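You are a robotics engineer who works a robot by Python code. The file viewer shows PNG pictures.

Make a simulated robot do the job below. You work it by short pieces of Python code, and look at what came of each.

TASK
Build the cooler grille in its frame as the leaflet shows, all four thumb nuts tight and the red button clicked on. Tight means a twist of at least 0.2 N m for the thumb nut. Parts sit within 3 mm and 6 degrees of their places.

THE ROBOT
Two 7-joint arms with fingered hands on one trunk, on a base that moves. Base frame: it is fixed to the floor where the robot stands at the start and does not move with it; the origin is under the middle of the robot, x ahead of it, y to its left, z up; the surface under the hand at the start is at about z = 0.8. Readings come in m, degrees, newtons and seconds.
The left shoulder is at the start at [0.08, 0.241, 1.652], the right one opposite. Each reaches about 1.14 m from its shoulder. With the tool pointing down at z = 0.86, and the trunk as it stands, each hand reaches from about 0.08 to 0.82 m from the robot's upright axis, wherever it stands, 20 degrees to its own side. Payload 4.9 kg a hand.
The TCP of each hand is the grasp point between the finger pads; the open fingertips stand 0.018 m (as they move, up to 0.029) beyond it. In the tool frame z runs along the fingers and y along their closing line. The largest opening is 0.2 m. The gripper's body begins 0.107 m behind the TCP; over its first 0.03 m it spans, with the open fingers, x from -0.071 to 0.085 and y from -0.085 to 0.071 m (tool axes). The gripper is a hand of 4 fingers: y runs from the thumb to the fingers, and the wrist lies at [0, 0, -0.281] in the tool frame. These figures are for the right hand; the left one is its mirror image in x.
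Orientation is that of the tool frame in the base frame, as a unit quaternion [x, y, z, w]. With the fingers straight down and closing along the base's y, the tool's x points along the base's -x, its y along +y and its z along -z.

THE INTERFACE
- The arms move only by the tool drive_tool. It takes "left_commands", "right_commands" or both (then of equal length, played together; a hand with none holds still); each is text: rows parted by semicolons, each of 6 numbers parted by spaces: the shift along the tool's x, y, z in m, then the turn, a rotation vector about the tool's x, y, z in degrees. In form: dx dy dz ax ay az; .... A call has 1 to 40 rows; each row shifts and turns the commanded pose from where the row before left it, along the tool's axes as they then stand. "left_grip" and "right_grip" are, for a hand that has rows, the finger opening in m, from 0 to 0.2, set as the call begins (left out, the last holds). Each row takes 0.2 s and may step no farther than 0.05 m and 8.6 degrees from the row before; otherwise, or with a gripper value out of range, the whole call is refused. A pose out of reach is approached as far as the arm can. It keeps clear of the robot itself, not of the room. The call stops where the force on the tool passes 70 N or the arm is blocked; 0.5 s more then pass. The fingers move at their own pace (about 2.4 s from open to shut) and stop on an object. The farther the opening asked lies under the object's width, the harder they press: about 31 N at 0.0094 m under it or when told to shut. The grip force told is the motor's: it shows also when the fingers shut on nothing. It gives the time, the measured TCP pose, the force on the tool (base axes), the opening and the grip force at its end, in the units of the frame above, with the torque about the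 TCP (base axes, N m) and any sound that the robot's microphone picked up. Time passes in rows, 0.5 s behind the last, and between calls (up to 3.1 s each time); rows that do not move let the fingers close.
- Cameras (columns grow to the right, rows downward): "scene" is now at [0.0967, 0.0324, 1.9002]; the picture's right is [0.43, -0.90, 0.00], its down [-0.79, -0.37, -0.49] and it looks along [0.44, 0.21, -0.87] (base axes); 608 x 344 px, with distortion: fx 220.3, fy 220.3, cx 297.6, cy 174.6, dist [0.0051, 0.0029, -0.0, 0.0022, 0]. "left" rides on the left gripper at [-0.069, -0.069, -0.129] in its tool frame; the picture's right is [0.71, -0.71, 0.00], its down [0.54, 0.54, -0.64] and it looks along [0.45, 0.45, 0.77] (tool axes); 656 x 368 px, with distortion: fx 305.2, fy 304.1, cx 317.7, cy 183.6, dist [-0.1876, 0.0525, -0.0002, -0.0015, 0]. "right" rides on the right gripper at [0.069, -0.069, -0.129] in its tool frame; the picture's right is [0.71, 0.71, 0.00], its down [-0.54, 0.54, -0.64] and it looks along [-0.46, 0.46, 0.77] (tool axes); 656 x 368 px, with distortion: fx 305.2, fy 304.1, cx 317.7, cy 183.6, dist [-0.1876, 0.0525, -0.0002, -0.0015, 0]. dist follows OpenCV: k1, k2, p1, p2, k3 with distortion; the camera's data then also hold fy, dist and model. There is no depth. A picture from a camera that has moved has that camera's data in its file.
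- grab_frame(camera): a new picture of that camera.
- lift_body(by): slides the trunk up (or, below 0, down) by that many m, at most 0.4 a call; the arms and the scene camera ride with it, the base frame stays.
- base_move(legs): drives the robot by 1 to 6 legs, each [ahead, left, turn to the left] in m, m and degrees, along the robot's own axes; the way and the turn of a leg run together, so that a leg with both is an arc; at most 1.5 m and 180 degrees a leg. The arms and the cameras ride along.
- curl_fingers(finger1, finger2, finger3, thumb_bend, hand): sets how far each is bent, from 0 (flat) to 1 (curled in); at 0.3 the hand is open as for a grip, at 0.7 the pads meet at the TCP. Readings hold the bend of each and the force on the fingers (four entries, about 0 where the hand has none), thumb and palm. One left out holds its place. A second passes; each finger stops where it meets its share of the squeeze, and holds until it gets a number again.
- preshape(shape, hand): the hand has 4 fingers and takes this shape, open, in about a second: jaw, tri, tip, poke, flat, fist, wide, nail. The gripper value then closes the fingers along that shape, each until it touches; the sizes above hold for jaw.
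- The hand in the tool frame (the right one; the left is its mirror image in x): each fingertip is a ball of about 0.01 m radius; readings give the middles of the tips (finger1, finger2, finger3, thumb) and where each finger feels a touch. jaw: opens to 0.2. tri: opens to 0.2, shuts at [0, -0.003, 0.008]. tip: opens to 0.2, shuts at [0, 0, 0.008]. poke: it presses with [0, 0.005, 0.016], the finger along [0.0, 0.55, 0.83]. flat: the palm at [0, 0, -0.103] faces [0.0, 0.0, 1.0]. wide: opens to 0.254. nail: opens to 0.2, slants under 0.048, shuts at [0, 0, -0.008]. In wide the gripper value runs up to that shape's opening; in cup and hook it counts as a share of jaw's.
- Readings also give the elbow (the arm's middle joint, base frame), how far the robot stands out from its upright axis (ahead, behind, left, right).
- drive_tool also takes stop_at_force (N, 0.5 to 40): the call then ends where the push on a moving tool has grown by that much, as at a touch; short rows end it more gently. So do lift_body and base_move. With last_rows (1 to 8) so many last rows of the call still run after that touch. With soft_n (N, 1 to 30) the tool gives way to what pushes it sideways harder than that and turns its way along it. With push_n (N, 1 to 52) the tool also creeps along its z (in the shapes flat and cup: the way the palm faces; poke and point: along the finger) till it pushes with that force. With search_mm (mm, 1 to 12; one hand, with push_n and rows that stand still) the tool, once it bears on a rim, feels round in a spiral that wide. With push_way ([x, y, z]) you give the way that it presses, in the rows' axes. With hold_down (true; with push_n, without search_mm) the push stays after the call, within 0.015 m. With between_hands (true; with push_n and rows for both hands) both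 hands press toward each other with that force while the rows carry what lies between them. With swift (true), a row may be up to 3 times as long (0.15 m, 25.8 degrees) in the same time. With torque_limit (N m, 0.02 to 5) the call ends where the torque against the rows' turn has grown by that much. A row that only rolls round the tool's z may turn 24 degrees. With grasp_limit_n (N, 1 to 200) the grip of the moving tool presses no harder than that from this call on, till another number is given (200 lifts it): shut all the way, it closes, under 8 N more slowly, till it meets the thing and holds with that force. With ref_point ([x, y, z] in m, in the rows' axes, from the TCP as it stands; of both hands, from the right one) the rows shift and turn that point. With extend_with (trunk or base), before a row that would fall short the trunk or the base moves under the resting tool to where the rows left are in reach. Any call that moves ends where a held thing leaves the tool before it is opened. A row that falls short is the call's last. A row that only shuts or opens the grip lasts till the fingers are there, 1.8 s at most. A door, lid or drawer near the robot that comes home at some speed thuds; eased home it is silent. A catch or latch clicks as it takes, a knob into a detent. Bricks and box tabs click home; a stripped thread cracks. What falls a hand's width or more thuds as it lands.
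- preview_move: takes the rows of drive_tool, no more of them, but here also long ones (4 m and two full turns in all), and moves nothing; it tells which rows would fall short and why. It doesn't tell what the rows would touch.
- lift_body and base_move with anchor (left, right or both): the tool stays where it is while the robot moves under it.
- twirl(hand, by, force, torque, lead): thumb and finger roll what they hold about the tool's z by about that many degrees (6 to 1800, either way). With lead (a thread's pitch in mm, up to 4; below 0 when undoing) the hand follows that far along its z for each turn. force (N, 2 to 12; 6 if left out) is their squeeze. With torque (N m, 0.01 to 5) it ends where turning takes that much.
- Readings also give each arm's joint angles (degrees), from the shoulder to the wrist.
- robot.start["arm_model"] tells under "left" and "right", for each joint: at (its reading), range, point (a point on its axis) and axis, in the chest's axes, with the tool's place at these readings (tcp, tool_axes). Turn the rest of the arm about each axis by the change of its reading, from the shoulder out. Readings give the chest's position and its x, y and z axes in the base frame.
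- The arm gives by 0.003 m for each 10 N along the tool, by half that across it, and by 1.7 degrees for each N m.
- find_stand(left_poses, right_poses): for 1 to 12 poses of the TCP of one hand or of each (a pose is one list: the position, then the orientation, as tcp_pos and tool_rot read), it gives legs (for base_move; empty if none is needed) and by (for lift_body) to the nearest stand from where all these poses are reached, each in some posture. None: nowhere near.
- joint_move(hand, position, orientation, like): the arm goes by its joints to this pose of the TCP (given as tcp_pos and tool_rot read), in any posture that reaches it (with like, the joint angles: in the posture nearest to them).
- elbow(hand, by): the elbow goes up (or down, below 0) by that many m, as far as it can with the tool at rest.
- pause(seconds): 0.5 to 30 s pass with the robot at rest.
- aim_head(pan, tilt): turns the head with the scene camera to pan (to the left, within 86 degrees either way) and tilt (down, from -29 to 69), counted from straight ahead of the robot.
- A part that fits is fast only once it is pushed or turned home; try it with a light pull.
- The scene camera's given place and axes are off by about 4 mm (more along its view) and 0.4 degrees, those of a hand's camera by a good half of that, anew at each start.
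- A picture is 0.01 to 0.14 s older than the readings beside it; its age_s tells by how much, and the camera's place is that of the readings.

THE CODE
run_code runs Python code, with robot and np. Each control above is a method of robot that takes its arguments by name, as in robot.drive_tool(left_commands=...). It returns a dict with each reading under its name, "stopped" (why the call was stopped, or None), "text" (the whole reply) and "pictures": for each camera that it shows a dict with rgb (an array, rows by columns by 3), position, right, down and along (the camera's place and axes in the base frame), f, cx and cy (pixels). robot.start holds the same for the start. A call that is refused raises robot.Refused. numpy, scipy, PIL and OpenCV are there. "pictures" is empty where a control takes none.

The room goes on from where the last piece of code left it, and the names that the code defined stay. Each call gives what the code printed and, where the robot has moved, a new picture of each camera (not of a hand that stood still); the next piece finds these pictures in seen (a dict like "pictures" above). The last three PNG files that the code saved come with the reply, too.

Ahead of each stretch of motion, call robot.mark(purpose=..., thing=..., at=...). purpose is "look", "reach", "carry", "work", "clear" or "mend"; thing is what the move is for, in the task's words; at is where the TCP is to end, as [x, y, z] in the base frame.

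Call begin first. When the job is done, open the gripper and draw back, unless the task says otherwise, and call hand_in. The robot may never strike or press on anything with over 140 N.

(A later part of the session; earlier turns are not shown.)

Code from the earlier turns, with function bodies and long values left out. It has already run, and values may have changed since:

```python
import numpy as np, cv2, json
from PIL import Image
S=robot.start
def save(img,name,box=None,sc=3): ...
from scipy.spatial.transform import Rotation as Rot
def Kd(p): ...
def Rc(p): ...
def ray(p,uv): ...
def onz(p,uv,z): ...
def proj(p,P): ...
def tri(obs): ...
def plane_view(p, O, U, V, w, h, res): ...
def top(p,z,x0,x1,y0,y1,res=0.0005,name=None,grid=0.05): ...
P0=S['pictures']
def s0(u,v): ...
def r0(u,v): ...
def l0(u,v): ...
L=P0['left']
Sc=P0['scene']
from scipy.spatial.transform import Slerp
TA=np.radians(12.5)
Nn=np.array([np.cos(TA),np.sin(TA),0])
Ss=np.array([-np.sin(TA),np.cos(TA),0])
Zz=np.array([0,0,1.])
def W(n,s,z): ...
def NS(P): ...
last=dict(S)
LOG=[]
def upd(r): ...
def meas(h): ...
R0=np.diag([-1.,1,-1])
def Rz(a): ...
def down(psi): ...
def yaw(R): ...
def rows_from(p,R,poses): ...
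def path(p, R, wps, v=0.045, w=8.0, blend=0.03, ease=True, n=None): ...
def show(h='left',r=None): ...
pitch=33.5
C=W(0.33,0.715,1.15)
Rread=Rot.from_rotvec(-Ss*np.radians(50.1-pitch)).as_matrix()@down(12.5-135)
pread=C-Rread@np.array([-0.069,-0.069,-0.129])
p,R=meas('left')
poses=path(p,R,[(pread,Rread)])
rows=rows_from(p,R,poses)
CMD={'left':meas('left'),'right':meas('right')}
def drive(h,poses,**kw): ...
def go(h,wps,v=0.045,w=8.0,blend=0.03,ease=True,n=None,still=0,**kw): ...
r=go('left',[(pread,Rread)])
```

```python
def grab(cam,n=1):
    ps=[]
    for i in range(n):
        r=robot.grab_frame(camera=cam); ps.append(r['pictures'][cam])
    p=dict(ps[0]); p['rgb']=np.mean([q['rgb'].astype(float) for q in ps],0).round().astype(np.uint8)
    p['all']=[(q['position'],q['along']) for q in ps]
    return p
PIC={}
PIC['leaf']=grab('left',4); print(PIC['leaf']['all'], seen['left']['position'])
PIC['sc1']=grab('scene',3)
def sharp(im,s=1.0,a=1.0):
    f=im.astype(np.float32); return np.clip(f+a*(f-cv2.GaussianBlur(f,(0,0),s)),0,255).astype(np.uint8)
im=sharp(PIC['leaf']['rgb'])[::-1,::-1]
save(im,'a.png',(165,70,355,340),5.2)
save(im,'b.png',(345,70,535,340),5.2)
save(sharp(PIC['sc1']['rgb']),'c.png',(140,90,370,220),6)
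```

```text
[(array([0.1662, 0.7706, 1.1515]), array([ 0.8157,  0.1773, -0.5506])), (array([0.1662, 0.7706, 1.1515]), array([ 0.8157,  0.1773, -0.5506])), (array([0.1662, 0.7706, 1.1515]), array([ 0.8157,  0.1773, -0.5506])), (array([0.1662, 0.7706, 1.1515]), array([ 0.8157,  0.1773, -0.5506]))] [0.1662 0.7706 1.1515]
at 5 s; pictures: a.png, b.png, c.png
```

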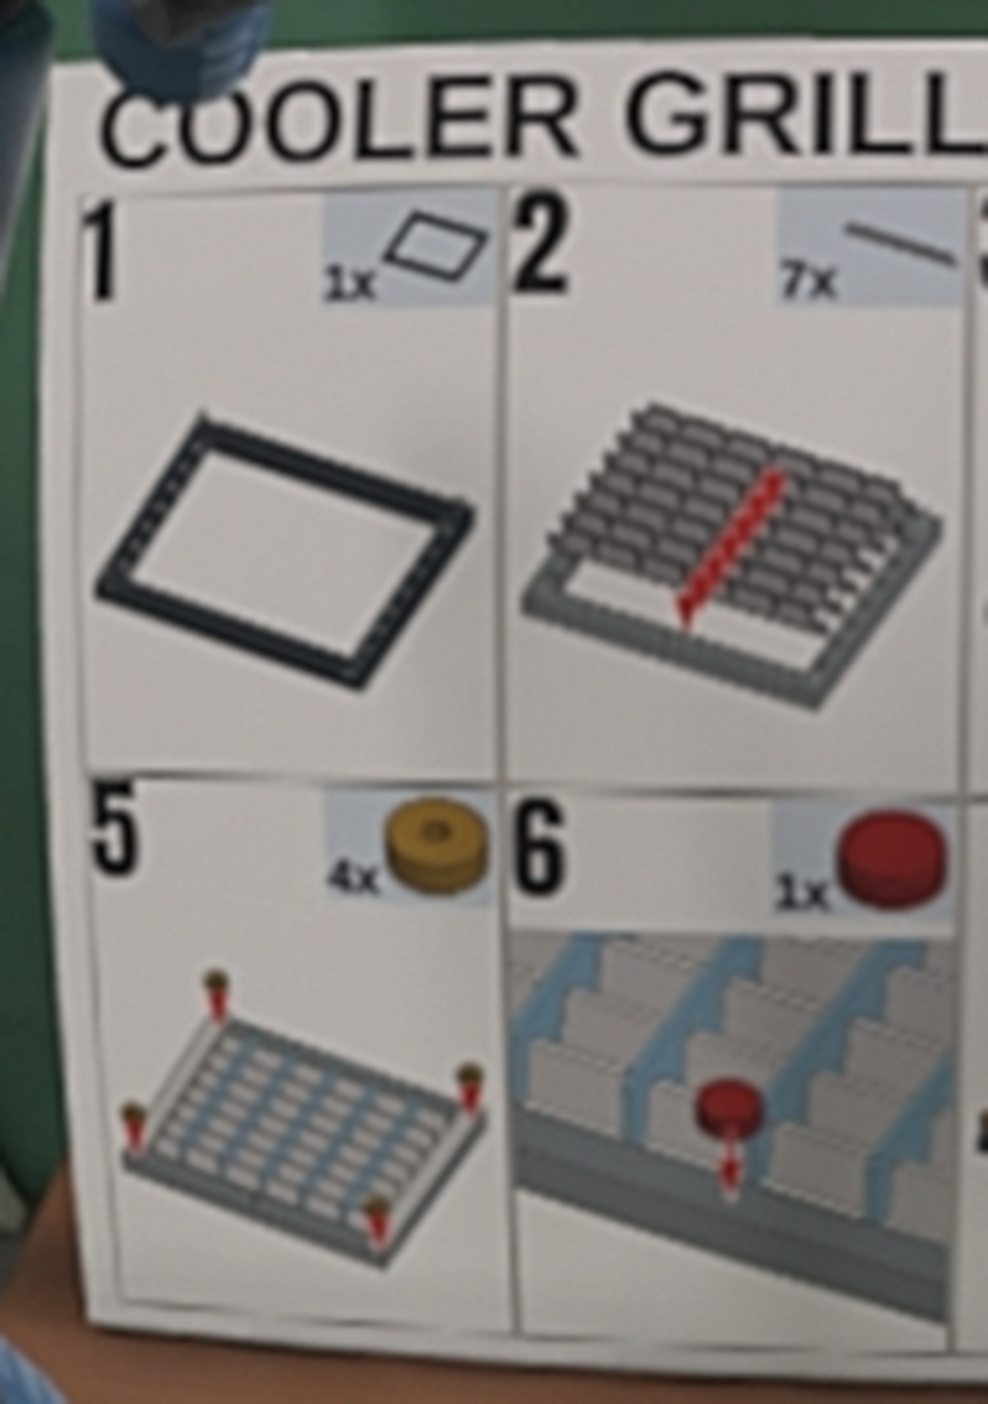

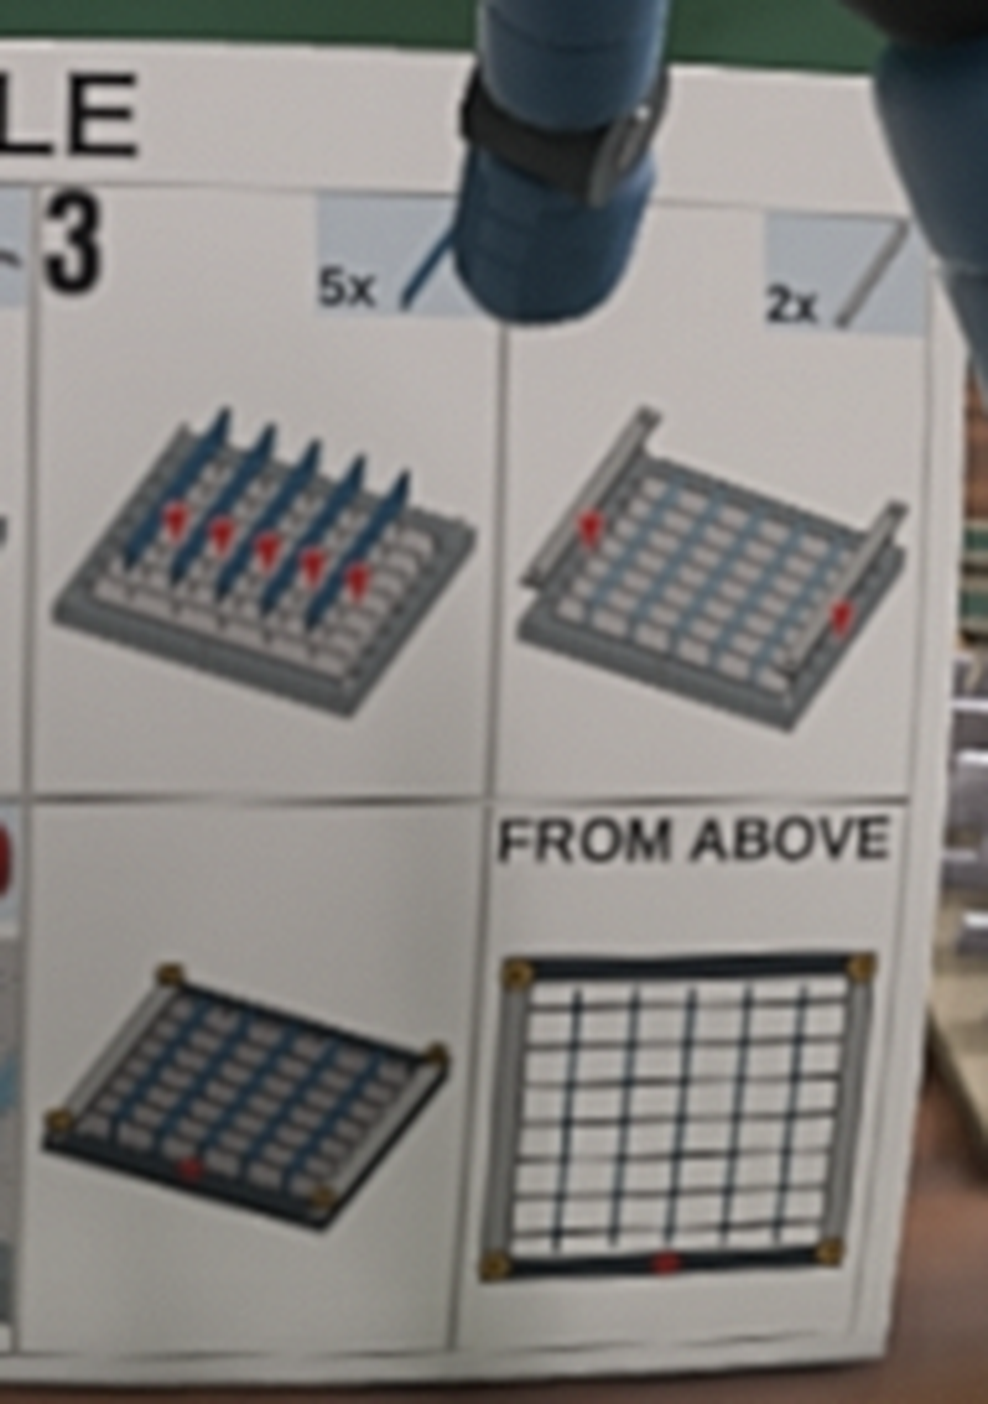

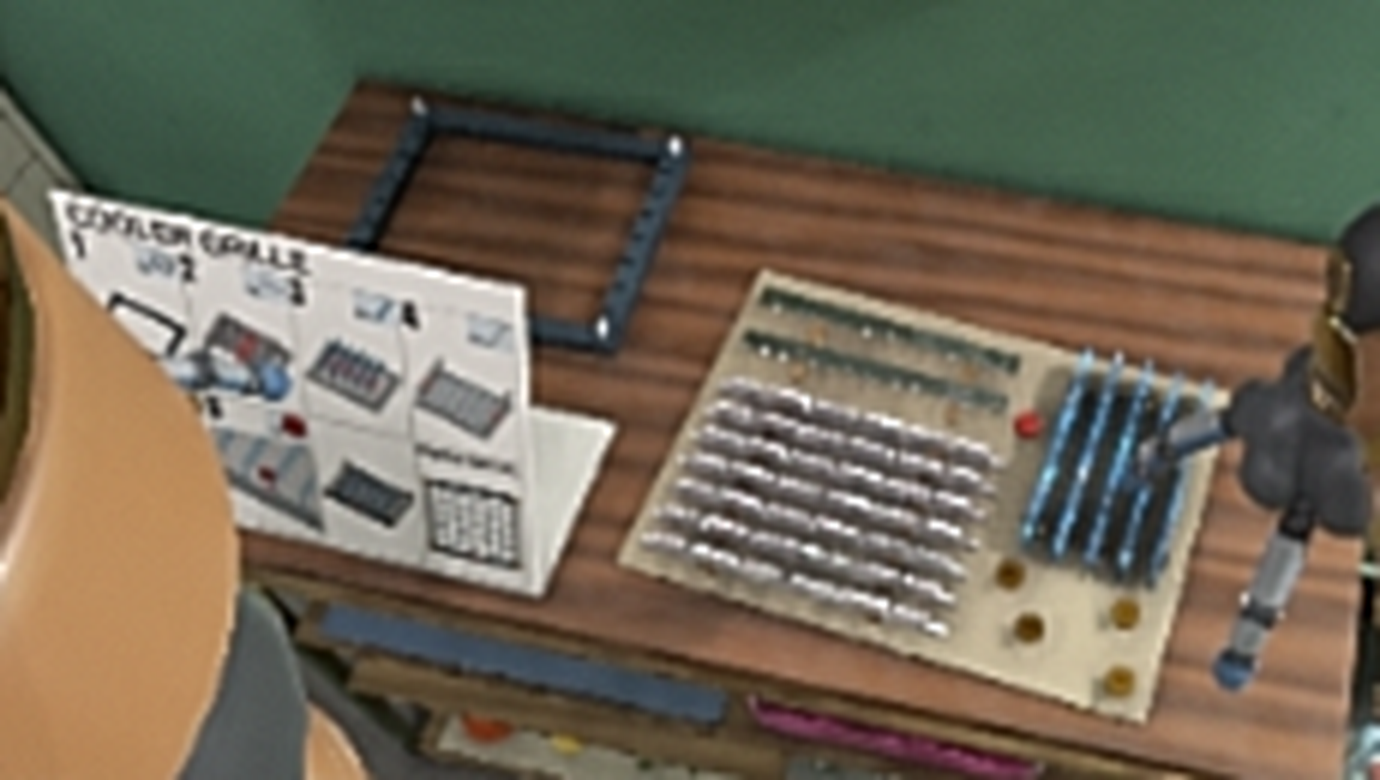

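```python
Sc=PIC['sc1']; Lf=PIC['leaf']
def c1(u,v): return (140+(u+.5)/6-.5,90+(v+.5)/6-.5)
def err(h):
    p,R=meas(h); q,Q=CMD[h]; return ((p-q)*1000).round(1),Rot.from_matrix(R@Q.T).as_rotvec(degrees=True).round(2)
print(err('left'))
for n,uv in [('stud BL',(418,104)),('stud BR',(675,146)),('stud FR',(602,327)),('frame FR',(614,352)),('frame BR',(690,145))]:
    print(n,NS(onz(Sc,c1(*uv),0.83)).round(3),NS(onz(Sc,c1(*uv),0.8)).round(3))
for n,uv in [('tab BL',(358,82)),('tab B',(1300,238)),('tab F',(240,565)),('tab F',(1150,760)),('mat FL',(617,563)),('mat FR',(1143,722)),('mat BL',(763,268)),('leaf BR',(544,596))]:
    print(n,NS(onz(Sc,c1(*uv),0.8)).round(3))
for a,b in [((523,287),(123,277)),((48,190),(483,285)),((544,596),(140,37))]:
    X,e=tri([(Sc,c1(*a)),(Lf,b)]); print(NS(X).round(3),e)
print(NS(onz(Lf,[(140,37),(474,42),(300,32)],0.803)).round(3))
top(Sc,0.82,0.3,1.05,-0.05,1.15,0.001,'t0.png',0.1)
save(PIC['leaf']['rgb'],'a.png',None,2)
```

```text
(array([-1.4, -0.8,  0.4]), array([-0.27, -0.08, -0.16]))
stud BL [1.066 0.842 0.83 ] [1.093 0.866 0.8  ]
stud BR [1.069 0.54  0.83 ] [1.097 0.555 0.8  ]
stud FR [0.817 0.532 0.83 ] [0.837 0.547 0.8  ]
frame FR [0.79 0.51 0.83] [0.81  0.524 0.8  ]
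frame BR [1.074 0.524 0.83 ] [1.102 0.539 0.8  ]
tab BL [1.11  0.949 0.8  ]
tab B [ 1.118 -0.146  0.8  ]
tab F [0.5  0.78 0.8 ]
tab F [ 0.502 -0.076  0.8  ]
mat FL [0.58  0.438 0.8  ]
mat FR [ 0.535 -0.065  0.8  ]
mat BL [0.949 0.407 0.8  ]
leaf BR [0.533 0.492 0.8  ]
[0.674 0.485 1.068] [array([0.7, 1.5]), array([3.4, 5.2])]
[0.692 0.922 1.064] [array([0., 0.]), array([0.1, 0. ])]
[0.524 0.488 0.804] [array([-0.1,  1.3]), array([1.7, 5.4])]
[[0.517 0.488 0.803]
 [0.525 0.916 0.803]
 [0.522 0.693 0.803]]
at 5 s; pictures: t0.png, a.png
```

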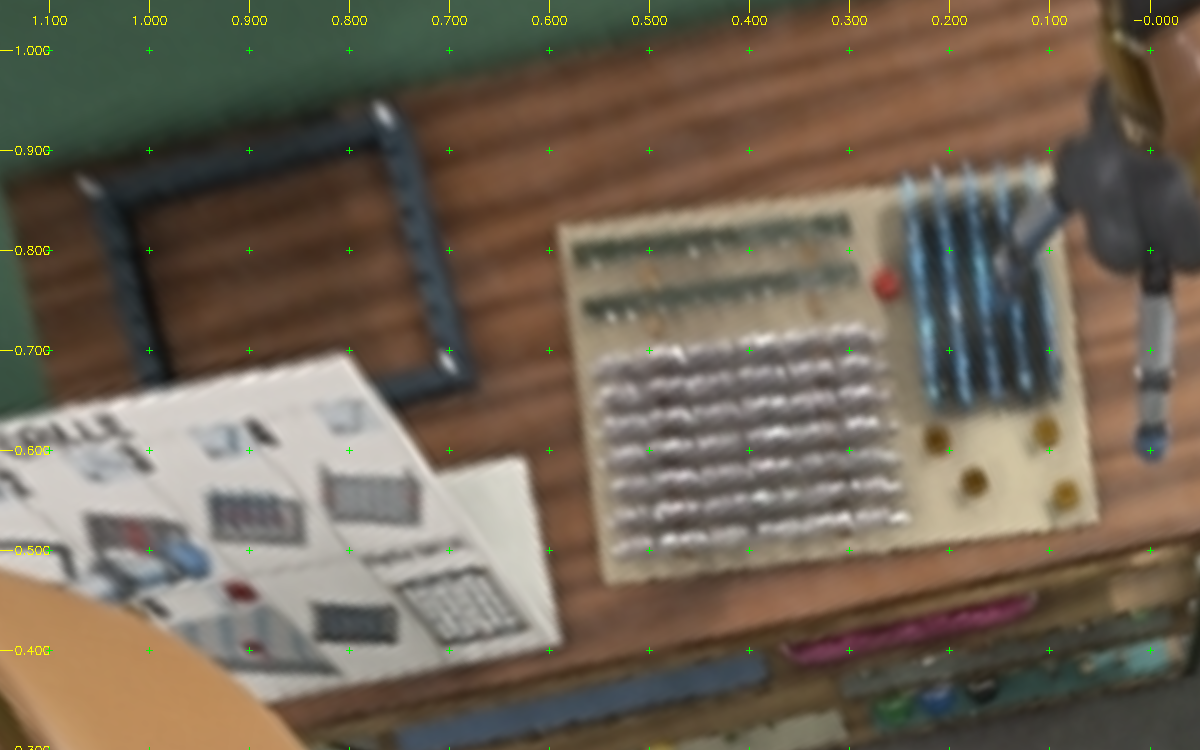

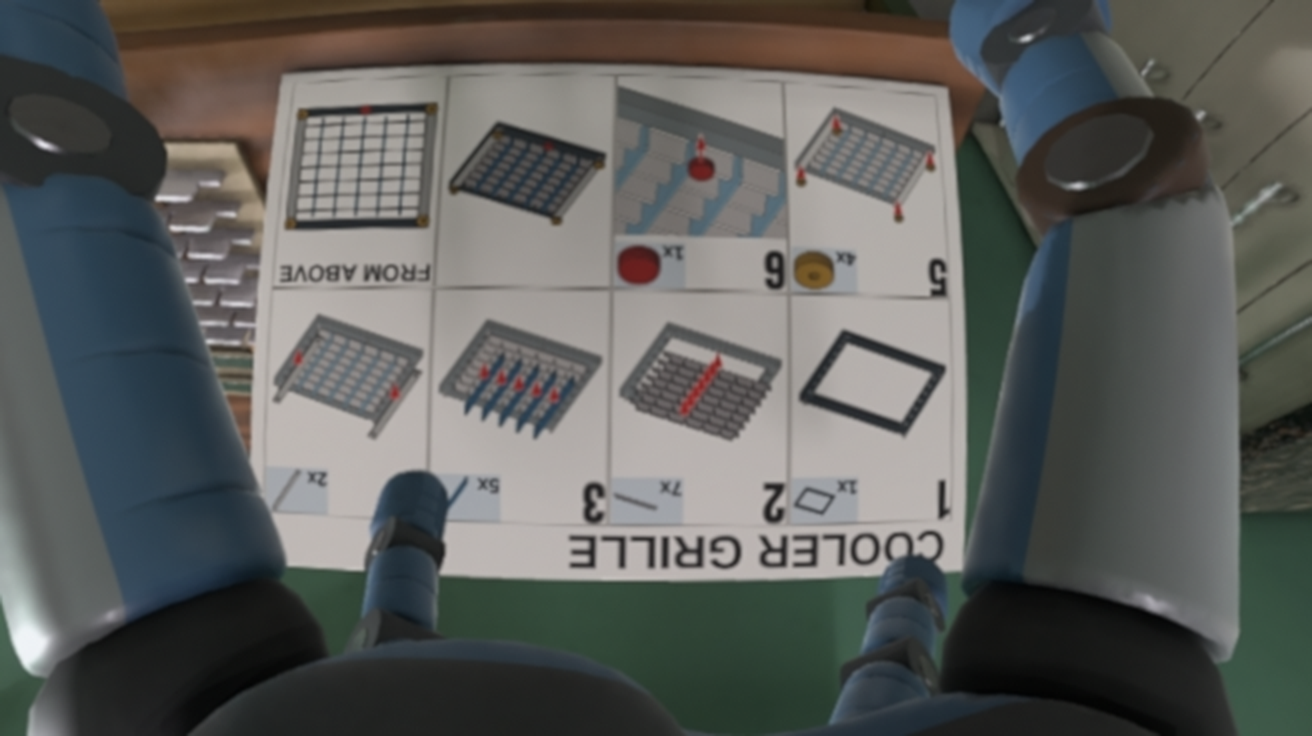

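```python
save(sharp(Sc['rgb']),'a.png',(40,20,220,160),7)
save(sharp(Sc['rgb']),'b.png',(330,20,530,240),6)
v1=ray(Lf,(622,256));v2=ray(Lf,(655,255)); 
for uv in [(122,79),(100,75),(70,70)]:
    # both lines run along the table's long axis: meet them in the (n,z) plane
    a=NS(ray(Sc,uv))[[0,2]];b=NS(ray(Lf,(640,256)))[[0,2]];o1=NS(Sc['position'])[[0,2]];o2=NS(Lf['position'])[[0,2]]
    t=np.linalg.solve(np.c_[a,-b],o2-o1); print(uv,o1+t[0]*a)
AM=S['arm_model']
def fk(h,q,full=False):
    m=AM[h]; T=np.eye(4); pts=[]
    for i in range(7):
        a=np.array(m['axis'][i]);a/=np.linalg.norm(a);p=np.array(m['point'][i])
        pts.append(T[:3,:3]@p+T[:3,3])
        R=Rot.from_rotvec(a*np.radians(q[i]-m['at'][i])).as_matrix();M=np.eye(4);M[:3,:3]=R;M[:3,3]=p-R@p;T=T@M
    p=T[:3,:3]@np.array(m['tcp'])+T[:3,3];R=T[:3,:3]@np.array(m['tool_axes']).T
    return (p,R,np.array(pts)) if full else (p,R)
p,R,pts=fk('left',last['left_joint angles'],True); CA=np.array(last['chest axes']).T
print(CA@p+last['chest position'],last['left_tcp_pos'],CA@pts[3]+last['chest position'],last['left_elbow'])
for q4 in (2,10,20,30,40,60,90,120,147):
    q=list(AM['left']['at']);q[3]=q4;pts=fk('left',q,True)[2];print(q4,np.linalg.norm(pts[5]-pts[1]).round(3))
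```

```text
(122, 79) [1.11071553 0.90408362]
(100, 75) [1.11403593 0.90303263]
(70, 70) [1.11169531 0.90377349]
[0.28933767 0.79397468 1.05829702] [0.2933, 0.7969, 1.0547] [0.09837861 0.38949189 1.22795269] [0.1003, 0.3909, 1.229]
2 0.861
10 0.864
20 0.861
30 0.852
40 0.837
60 0.786
90 0.667
120 0.503
147 0.325
at 5 s; pictures: a.png, b.png
```

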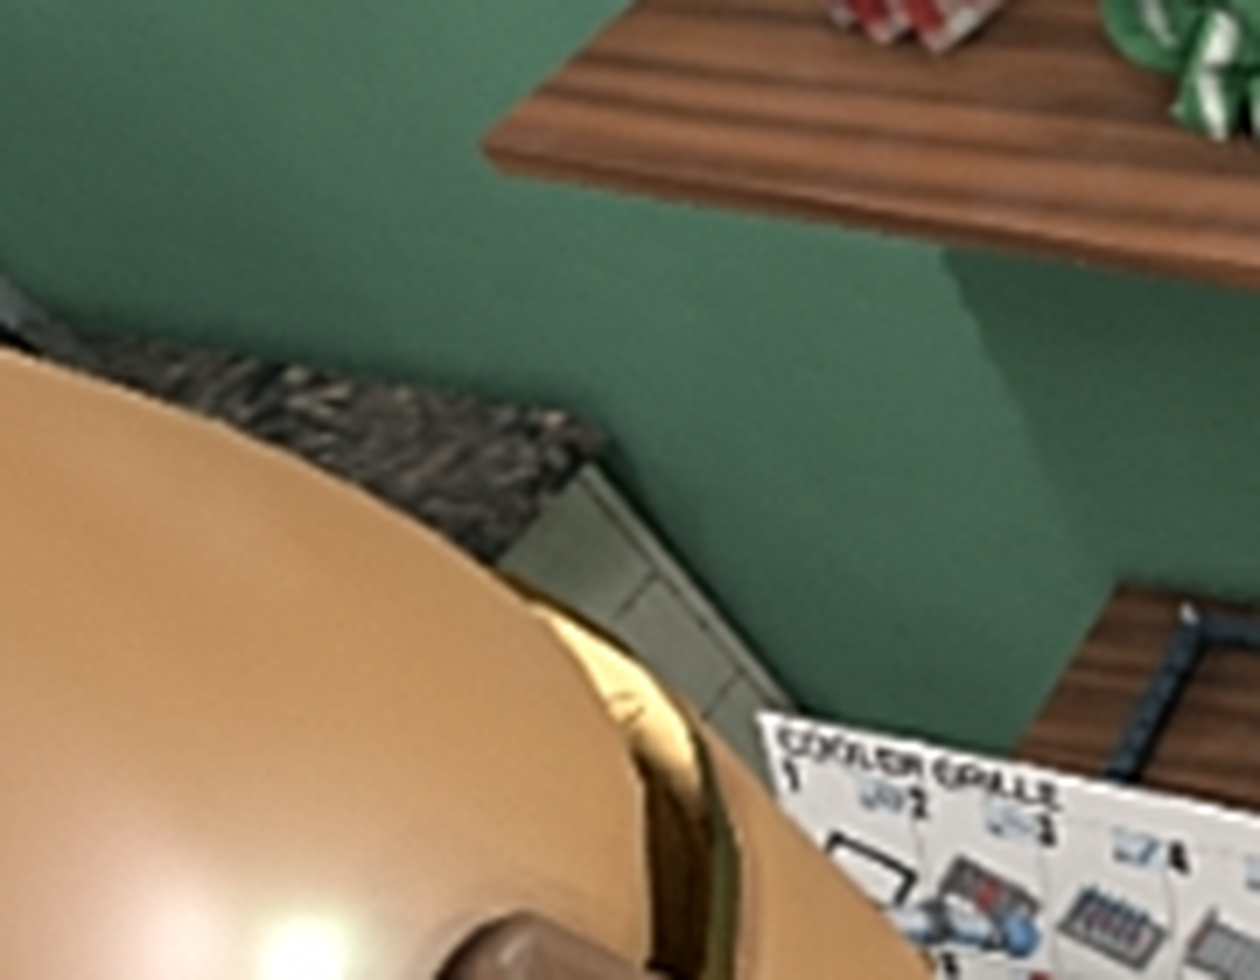

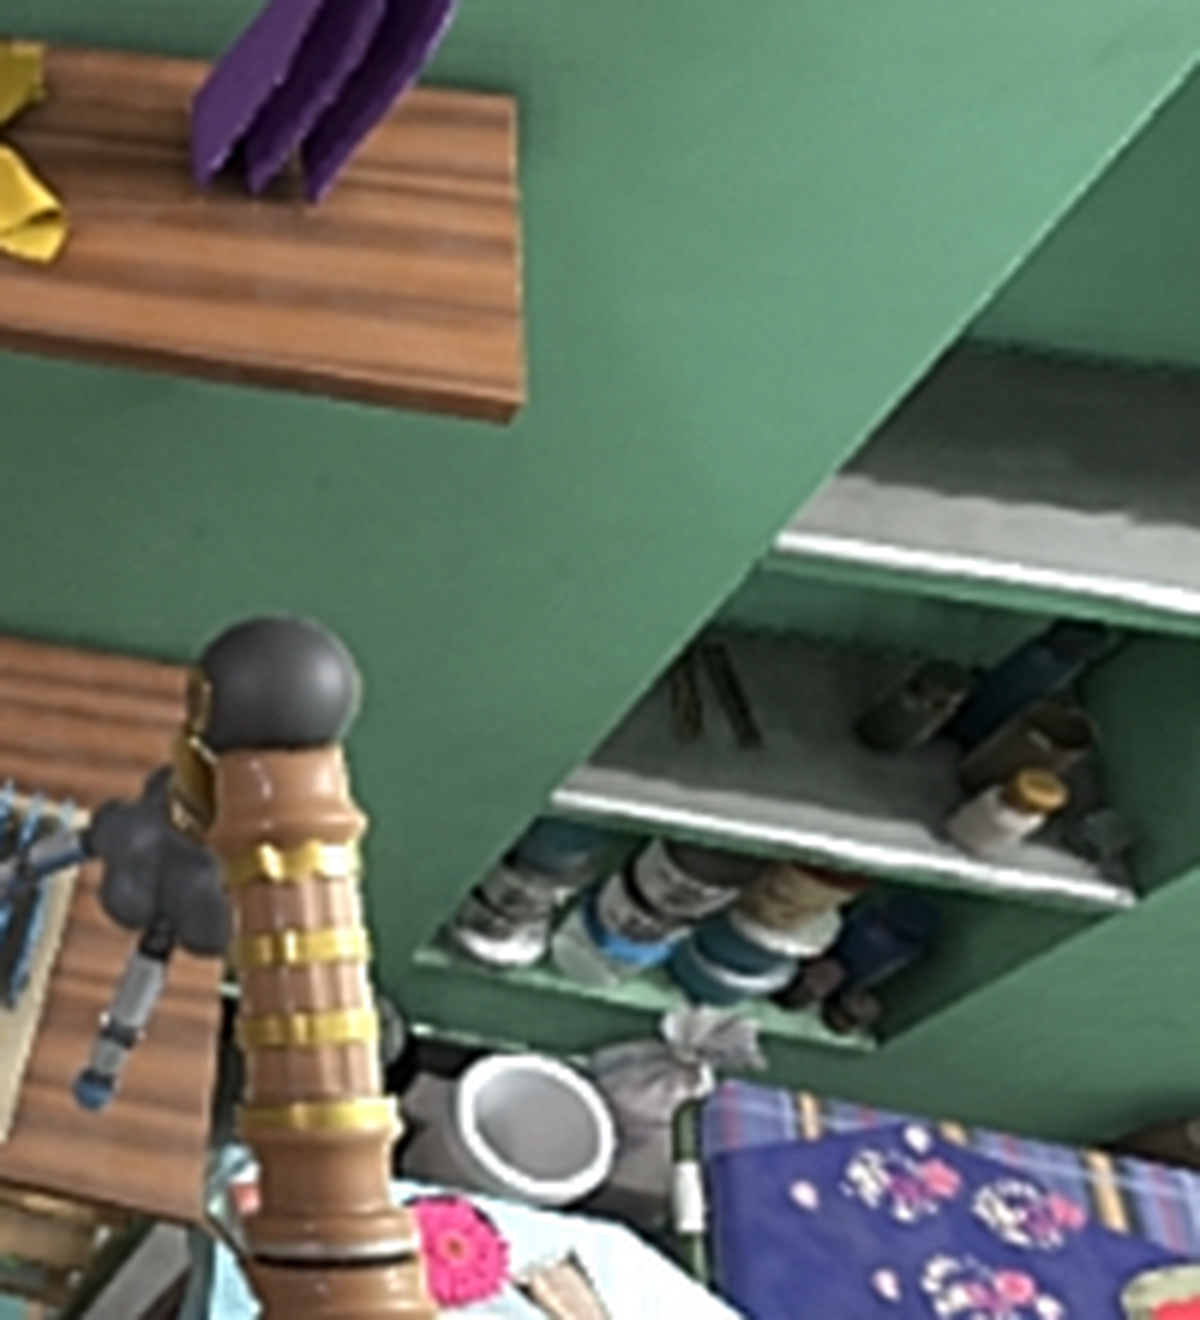

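```python
print('skirting',NS(onz(Sc,(330+420/6,20+1030/6),0.09)).round(3),NS(onz(Sc,(330+420/6,20+1050/6),0.0)).round(3))
p,R=meas('left'); print(R.T@(Lf['position']-p))
HEAD=12.5-45; BASE=W(0.165,0.406,0)
pl=Rz(-HEAD)@(W(0.66,0.27,1.10)-BASE); Rl=down(-83-HEAD)
pr=np.array([0.42,-0.36,1.15]); Rr=down(-35)
pL=path(*CMD['left'],[(W(0.43,0.45,1.09),Slerp([0,1],Rot.from_matrix([CMD['left'][1],Rl]))(0.47).as_matrix()),(pl,Rl)],blend=0.2)
pR=path(*CMD['right'],[(pr,Rr)],n=len(pL))
rl=';'.join(rows_from(*CMD['left'],pL)); rr=';'.join(rows_from(*CMD['right'],pR))
print(len(pL),len(pR),pl,BASE)
print(robot.preview_move(left_commands=rl,right_commands=rr)['text'])
```

```text
skirting [ 1.128 -0.701  0.09 ] [ 1.144 -0.737  0.   ]
[-0.0676649  -0.06905249 -0.12988285]
15 15 [0.44618438 0.25385133 1.1       ] [0.07321436 0.43208872 0.        ]
every row is in reach
left fingertips at the last pose, as now bent (base frame): [[0.538, 0.14, 1.114], [0.53, 0.323, 1.093], [0.352, 0.366, 1.114], [0.36, 0.183, 1.093]]
right fingertips at the last pose, as now bent (base frame): [[0.329, -0.299, 1.142], [0.481, -0.272, 1.142], [0.508, -0.423, 1.142], [0.355, -0.451, 1.141]]
at 5 s; pictures: scene
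```

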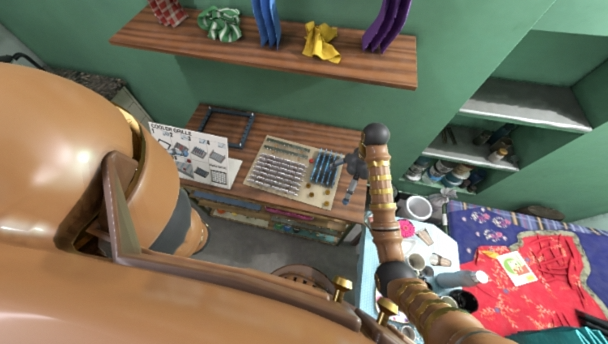

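```python
robot.mark(purpose='reach',thing='first long slat',at=list(W(0.66,0.27,0.98)))
r=upd(robot.drive_tool(left_commands=rl,right_commands=rr,left_grip=0.2)); CMD['left']=pL[-1];CMD['right']=pR[-1]
show('left');show('right');print(err('left'),err('right'))
PIC['m0']=grab('left'); PIC['sc2']=grab('scene',2)
x0,y0,h0=last['robot x, y, heading']
th=HEAD-h0; d=Rz(-h0)@(BASE-np.array([x0,y0,0])); leg=Rz(-th/2)@d/np.sinc(np.radians(th)/2/np.pi)
print(leg,th)
if not r['stopped']:
    r=upd(robot.base_move(legs=[[float(leg[0]),float(leg[1]),float(th)]])); print(r['text']); show('left')
```

```text
left t 10.9 stop None p [0.4443 0.2519 1.0993] ns [0.4883 0.1498 1.0993] yaw -50.7 z [ 0.002  0.004 -1.   ] F [-0.2, -0.4, 0.2] T [-0.02, 0.0, -0.03] w 0.1994 g 0.0 j [85.2, -25.9, -66.3, 128.2, -26.1, -114.5, 6.6] elb [0.116 0.036 1.243]
right t 10.9 stop None p [ 0.4185 -0.3615  1.1511] ns [ 0.3303 -0.4435  1.1511] yaw -34.7 z [ 0.003  0.001 -1.   ] F [-0.3, 0.8, 0.2] T [-0.01, -0.01, 0.03] w 0.1999 g 0.0 j [92.5, 62.2, -113.4, 133.4, 54.2, -93.7, -9.6] elb [-0.036 -0.636  1.427]
(array([-1.9, -2. , -0.7]), array([ 0.21, -0.1 , -0.17])) (array([-1.5, -1.5,  1.1]), array([ 0.07, -0.14,  0.31]))
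[-0.05024176  0.44401867  0.        ] -32.6
time_s: 14.2
left_tcp_pos: [0.5886, 0.4087, 1.101]
left_tool_rot: [0.666, 0.746, 0.001, 0.0]
left_ft_force: [0.1, 0.8, 0.0]
left_torque: [0.02, 0.02, -0.01]
left_width: 0.1994
left_grip_force: 0.1
left_shape: tip
left_bend: [0.0, 0.3, 0.0, 0.3]
left_finger forces: [0.1, 0.0, 0.1, 0.0, 0.0, 0.0]
left_fingertips: [[-0.1458, 0.0007, -0.0125], [-0.0005, 0.1099, 0.0085], [0.1464, -0.0007, -0.0135], [-0.0002, -0.1099, 0.0085]]
left_joint angles: [85.2, -25.9, -66.3, 128.3, -26.1, -114.6, 6.6]
left_elbow: [0.1954, 0.4307, 1.2445]
right_tcp_pos: [0.2332, -0.0931, 1.1501]
right_tool_rot: [0.557, 0.83, -0.001, 0.001]
right_ft_force: [0.7, -0.6, 0.4]
right_torque: [0.01, 0.07, -0.02]
right_width: 0.1999
right_grip_force: 0.1
right_shape: jaw
right_bend: [0.3, 0.3, 0.3, 0.3]
right_finger forces: [0.0, 0.0, 0.0, 0.0, 0.1, 0.0]
right_fingertips: [[0.1093, 0.0005, 0.0077], [-0.0001, 0.109, 0.0081], [-0.1091, -0.0005, 0.0083], [-0.0001, -0.1097, 0.0087]]
right_joint angles: [92.5, 62.2, -113.4, 133.4, 54.2, -93.7, -9.6]
right_elbow: [-0.1801, -0.15, 1.4271]
trunk travel left (down, up): [-0.67, 0.17]
robot x, y, heading: [0.0777, 0.4386, -32.9]
stands out: [0.553, 0.3, 0.383, 0.724]
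chest position: [0.0796, 0.4334, 1.6528]
chest axes: [[0.8396, -0.5432, -0.0021], [0.5432, 0.8396, 0.0011], [0.0012, -0.0021, 1.0]]
head pan, tilt: [25.3, 60.4]
left t 14.2 stop None p [0.5886 0.4087 1.101 ] ns [0.6631 0.2716 1.101 ] yaw -83.5 z [ 0.001  0.001 -1.   ] F [0.1, 0.8, 0.0] T [0.02, 0.02, -0.01] w 0.1994 g 0.1 j [85.2, -25.9, -66.3, 128.3, -26.1, -114.6, 6.6] elb [0.284 0.378 1.244]
at 14 s; pictures: scene, right, left
```

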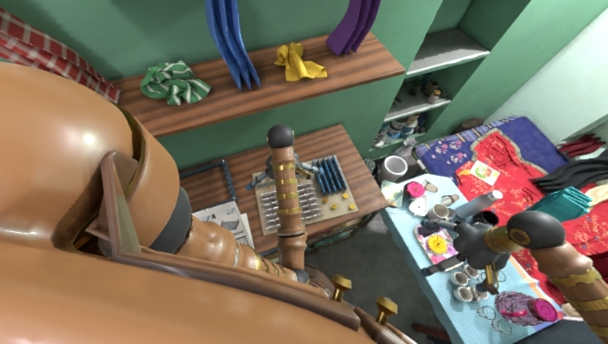

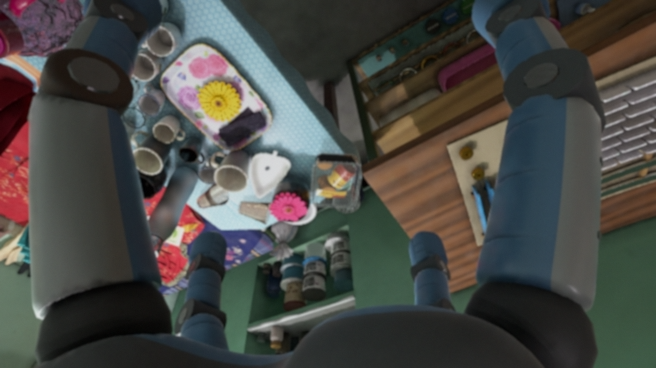

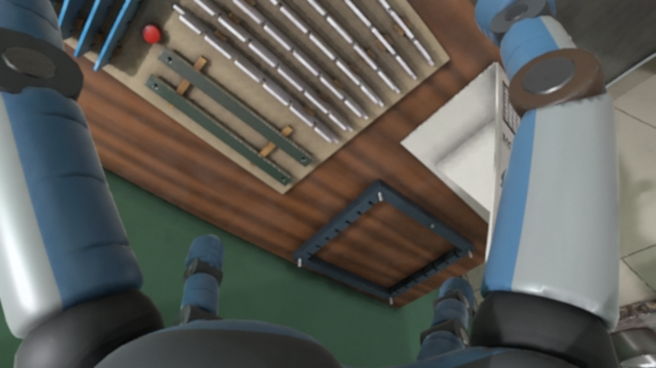

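```python
PIC['m1']=grab('left',4); PIC['sc3']=grab('scene',3)
CMD['left']=meas('left'); CMD['right']=meas('right')
for k in ('m0','m1'): print(k,PIC[k]['position'])
p,R=meas('left'); print(R.T@(PIC['m1']['position']-p))
save(sharp(PIC['m1']['rgb']),'a.png',(280,160,500,320),6)
save(sharp(PIC['m0']['rgb']),'b.png',None,2.2)
save(sharp(PIC['sc3']['rgb']),'c.png',(120,10,440,260),4)
```

```text
m0 [0.4346 0.1544 1.229 ]
m1 [0.5274 0.3329 1.2297]
[-0.06823072 -0.06917795 -0.12889434]
at 14 s; pictures: a.png, b.png, c.png
```

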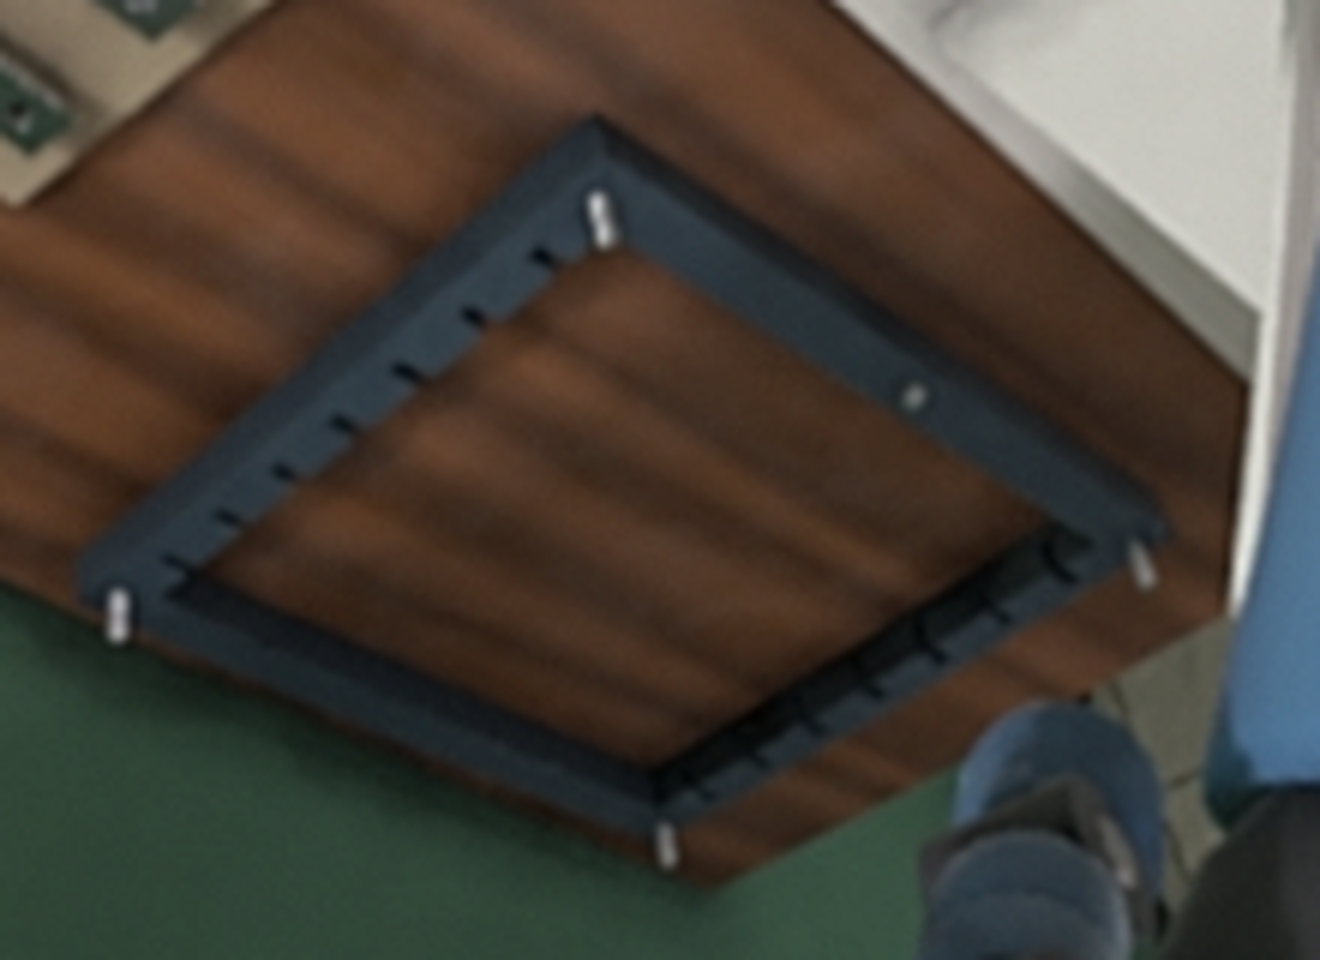

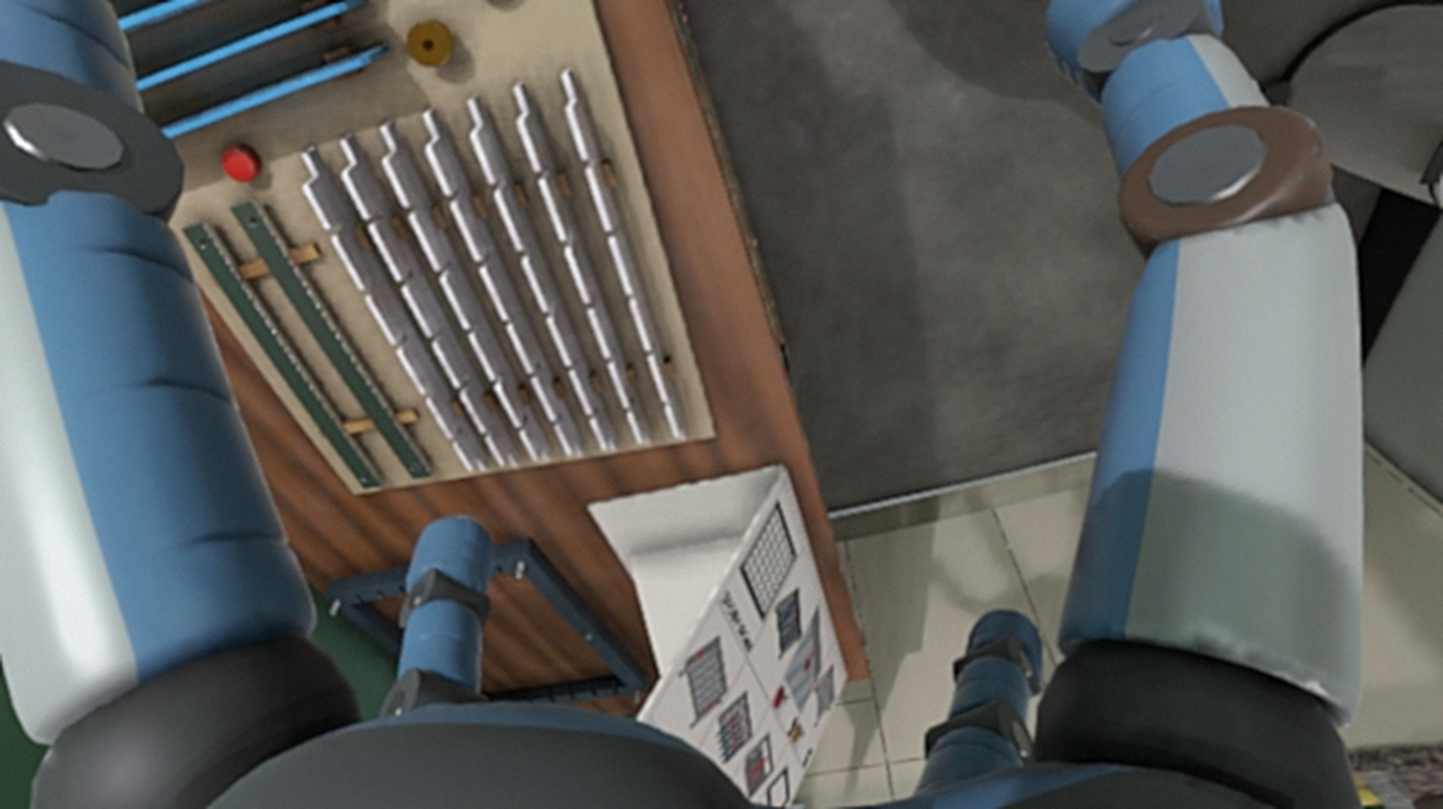

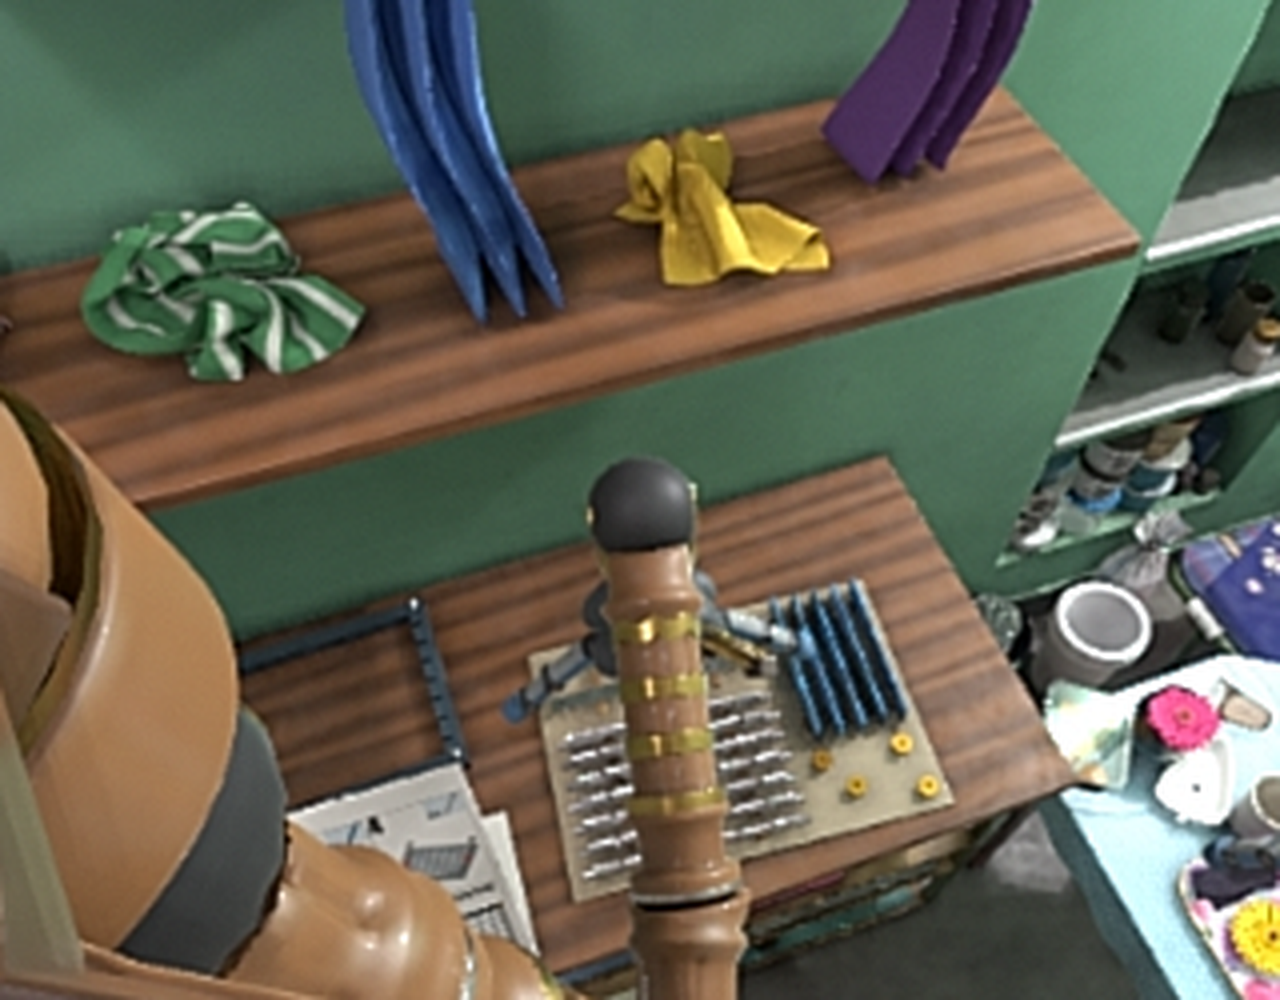

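```python
def crop(x0,y0,sc): return lambda u,v:(x0+(u+.5)/sc-.5,y0+(v+.5)/sc-.5)
c3=crop(120,10,4); cb=crop(330,20,6); ca=crop(280,160,6); cm0=crop(0,0,2.2)
S1,S3,M0,M1=PIC['sc1'],PIC['sc3'],PIC['m0'],PIC['m1']
def T(name,obs):
    X,e=tri(obs); print(name,NS(X).round(4),[list(k) for k in e]); return X
T('shelf FR top',[(S1,cb(524,400)),(S3,c3(1140,240))]); T('shelf FR bot',[(S1,cb(511,422)),(S3,c3(1134,256))]);T('shelf BR',[(S1,cb(515,97)),(S3,c3(1003,88))])
T('leaf TR',[(S1,c1(523,287)),(S3,c3(462,764)),(Lf,(123,277))])
T('stud BR top',[(M1,ca(118,636)),(M0,cm0(334,609)),(S3,c3(414,603))])
T('stud FR top',[(M1,ca(604,243)),(M0,cm0(518,573)),(S3,c3(455,753))])
T('peg',[(M1,ca(914,397)),(M0,cm0(589,636))])
T('mat BL',[(M1,ca(12,210)),(M0,cm0(357,493))])
T('mat FL',[(M1,(450,58)),(M0,cm0(716,437))])
T('leaf base BR',[(M1,(401,143)),(M0,cm0(586,506))])
T('button',[(M1,(151.5,34.5)),(M0,cm0(239,164))])
for uv in [(118,636),(604,243),(1147,582),(669,862)]: print(NS(onz(M1,ca(*uv),0.845)).round(4))
print('bottom corner',NS(onz(M1,ca(597,117),0.8)), 'table corner',NS(onz(M1,ca(712,888),0.8)))
p,R=CMD['left']
for tgt in [(0.84,0.69,0.85),(0.94,0.69,0.85)]:
    poses=path(p,R,[(W(0.72,0.27,0.92),R),(W(0.88,0.3,0.92),R),(W(tgt[0],tgt[1],0.92),down(-77)),(W(*tgt),down(-77))])
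    print(robot.preview_move(left_commands=';'.join(rows_from(p,R,poses)))['text'])
```

```text
shelf FR top [ 0.7945 -0.2392  1.3996] [[np.float64(-0.1), np.float64(0.1)], [np.float64(0.0), np.float64(-0.1)]]
shelf FR bot [ 0.792  -0.238   1.3862] [[np.float64(-0.1), np.float64(0.2)], [np.float64(0.0), np.float64(-0.2)]]
shelf BR [ 1.0207 -0.2209  1.4301] [[np.float64(-1.6), np.float64(2.8)], [np.float64(0.6), np.float64(-2.8)]]
leaf TR [0.6731 0.4838 1.0678] [[np.float64(1.0), np.float64(1.6)], [np.float64(-0.6), np.float64(-0.1)], [np.float64(2.4), np.float64(4.9)]]
stud BR top [1.0483 0.5287 0.8446] [[np.float64(-1.3), np.float64(-0.4)], [np.float64(-0.8), np.float64(0.9)], [np.float64(-0.3), np.float64(0.7)]]
stud FR top [0.7997 0.5205 0.8452] [[np.float64(-1.0), np.float64(-1.0)], [np.float64(-0.5), np.float64(1.1)], [np.float64(-0.1), np.float64(0.4)]]
peg [0.7924 0.6724 0.829 ] [[np.float64(-0.4), np.float64(-0.0)], [np.float64(0.3), np.float64(0.2)]]
mat BL [0.9274 0.4005 0.8065] [[np.float64(0.6), np.float64(-0.2)], [np.float64(-0.6), np.float64(-0.0)]]
mat FL [0.5654 0.4307 0.8127] [[np.float64(-0.4), np.float64(-0.0)], [np.float64(0.3), np.float64(0.2)]]
leaf base BR [0.7105 0.4852 0.8072] [[np.float64(-1.3), np.float64(0.0)], [np.float64(0.9), np.float64(0.4)]]
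button [0.7944 0.0901 0.8168] [[np.float64(-0.4), np.float64(0.2)], [np.float64(0.4), np.float64(0.0)]]
[1.0472 0.5315 0.845 ]
[0.8003 0.5238 0.845 ]
[0.7907 0.8171 0.845 ]
[1.0398 0.8262 0.845 ]
bottom corner [0.78986955 0.51974645 0.8       ] table corner [1.09859414 0.93843001 0.8       ]
every row is in reach
left fingertips at the last pose, as now bent (base frame): [[0.703, 0.712, 0.863], [0.777, 0.879, 0.842], [0.637, 0.997, 0.863], [0.563, 0.83, 0.842]]
every row is in reach
left fingertips at the last pose, as now bent (base frame): [[0.801, 0.734, 0.863], [0.875, 0.901, 0.842], [0.735, 1.019, 0.862], [0.661, 0.852, 0.841]]
at 14 s; pictures: scene
```

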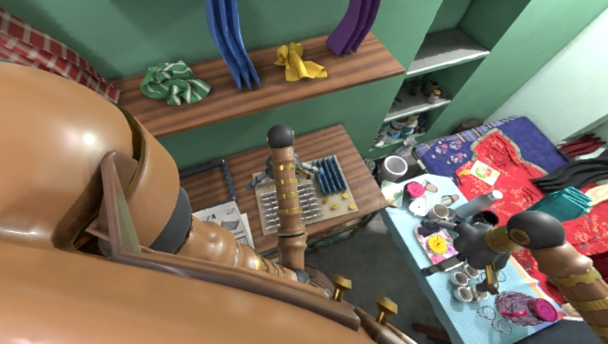

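```python
def T(name,obs):
    X,e=tri(obs); print(name,NS(X).round(4),np.array(e).tolist()); return X
def topn(p,z,n0,n1,s0_,s1,res=0.0004,name=None,grid=0.02,lab=0.04,gain=1.0):
    im=plane_view(p,W(n1,s1,z),-Ss,-Nn,s1-s0_,n1-n0,res).copy()
    im=np.clip(im*gain,0,255).astype(np.uint8)
    if grid:
        ns=np.arange(np.ceil(n0/grid-1e-6)*grid,n1,grid); ss=np.arange(np.ceil(s0_/grid-1e-6)*grid,s1,grid)
        for x in ns:
            r=int(round((n1-x)/res-.5)); cv2.putText(im,'%.3f'%x,(2,r+4),0,0.4,(255,255,0),1)
            for y in ss: cv2.drawMarker(im,(int(round((s1-y)/res-.5)),r),(0,255,0),cv2.MARKER_CROSS,5,1)
        for y in ss:
            c=int(round((s1-y)/res-.5)); cv2.putText(im,'%.3f'%y,(c-18,12),0,0.4,(255,255,0),1)
    if name: Image.fromarray(im).save(name)
    return im
topn(M0,0.84,0.54,0.82,0.08,0.46,0.0003,'a.png')
topn(M1,0.84,0.54,0.82,0.08,0.46,0.0003,'b.png')
save(sharp(M1['rgb']),'c.png',(130,0,460,200),4.4)
```

```text
at 14 s; pictures: a.png, b.png, c.png
```

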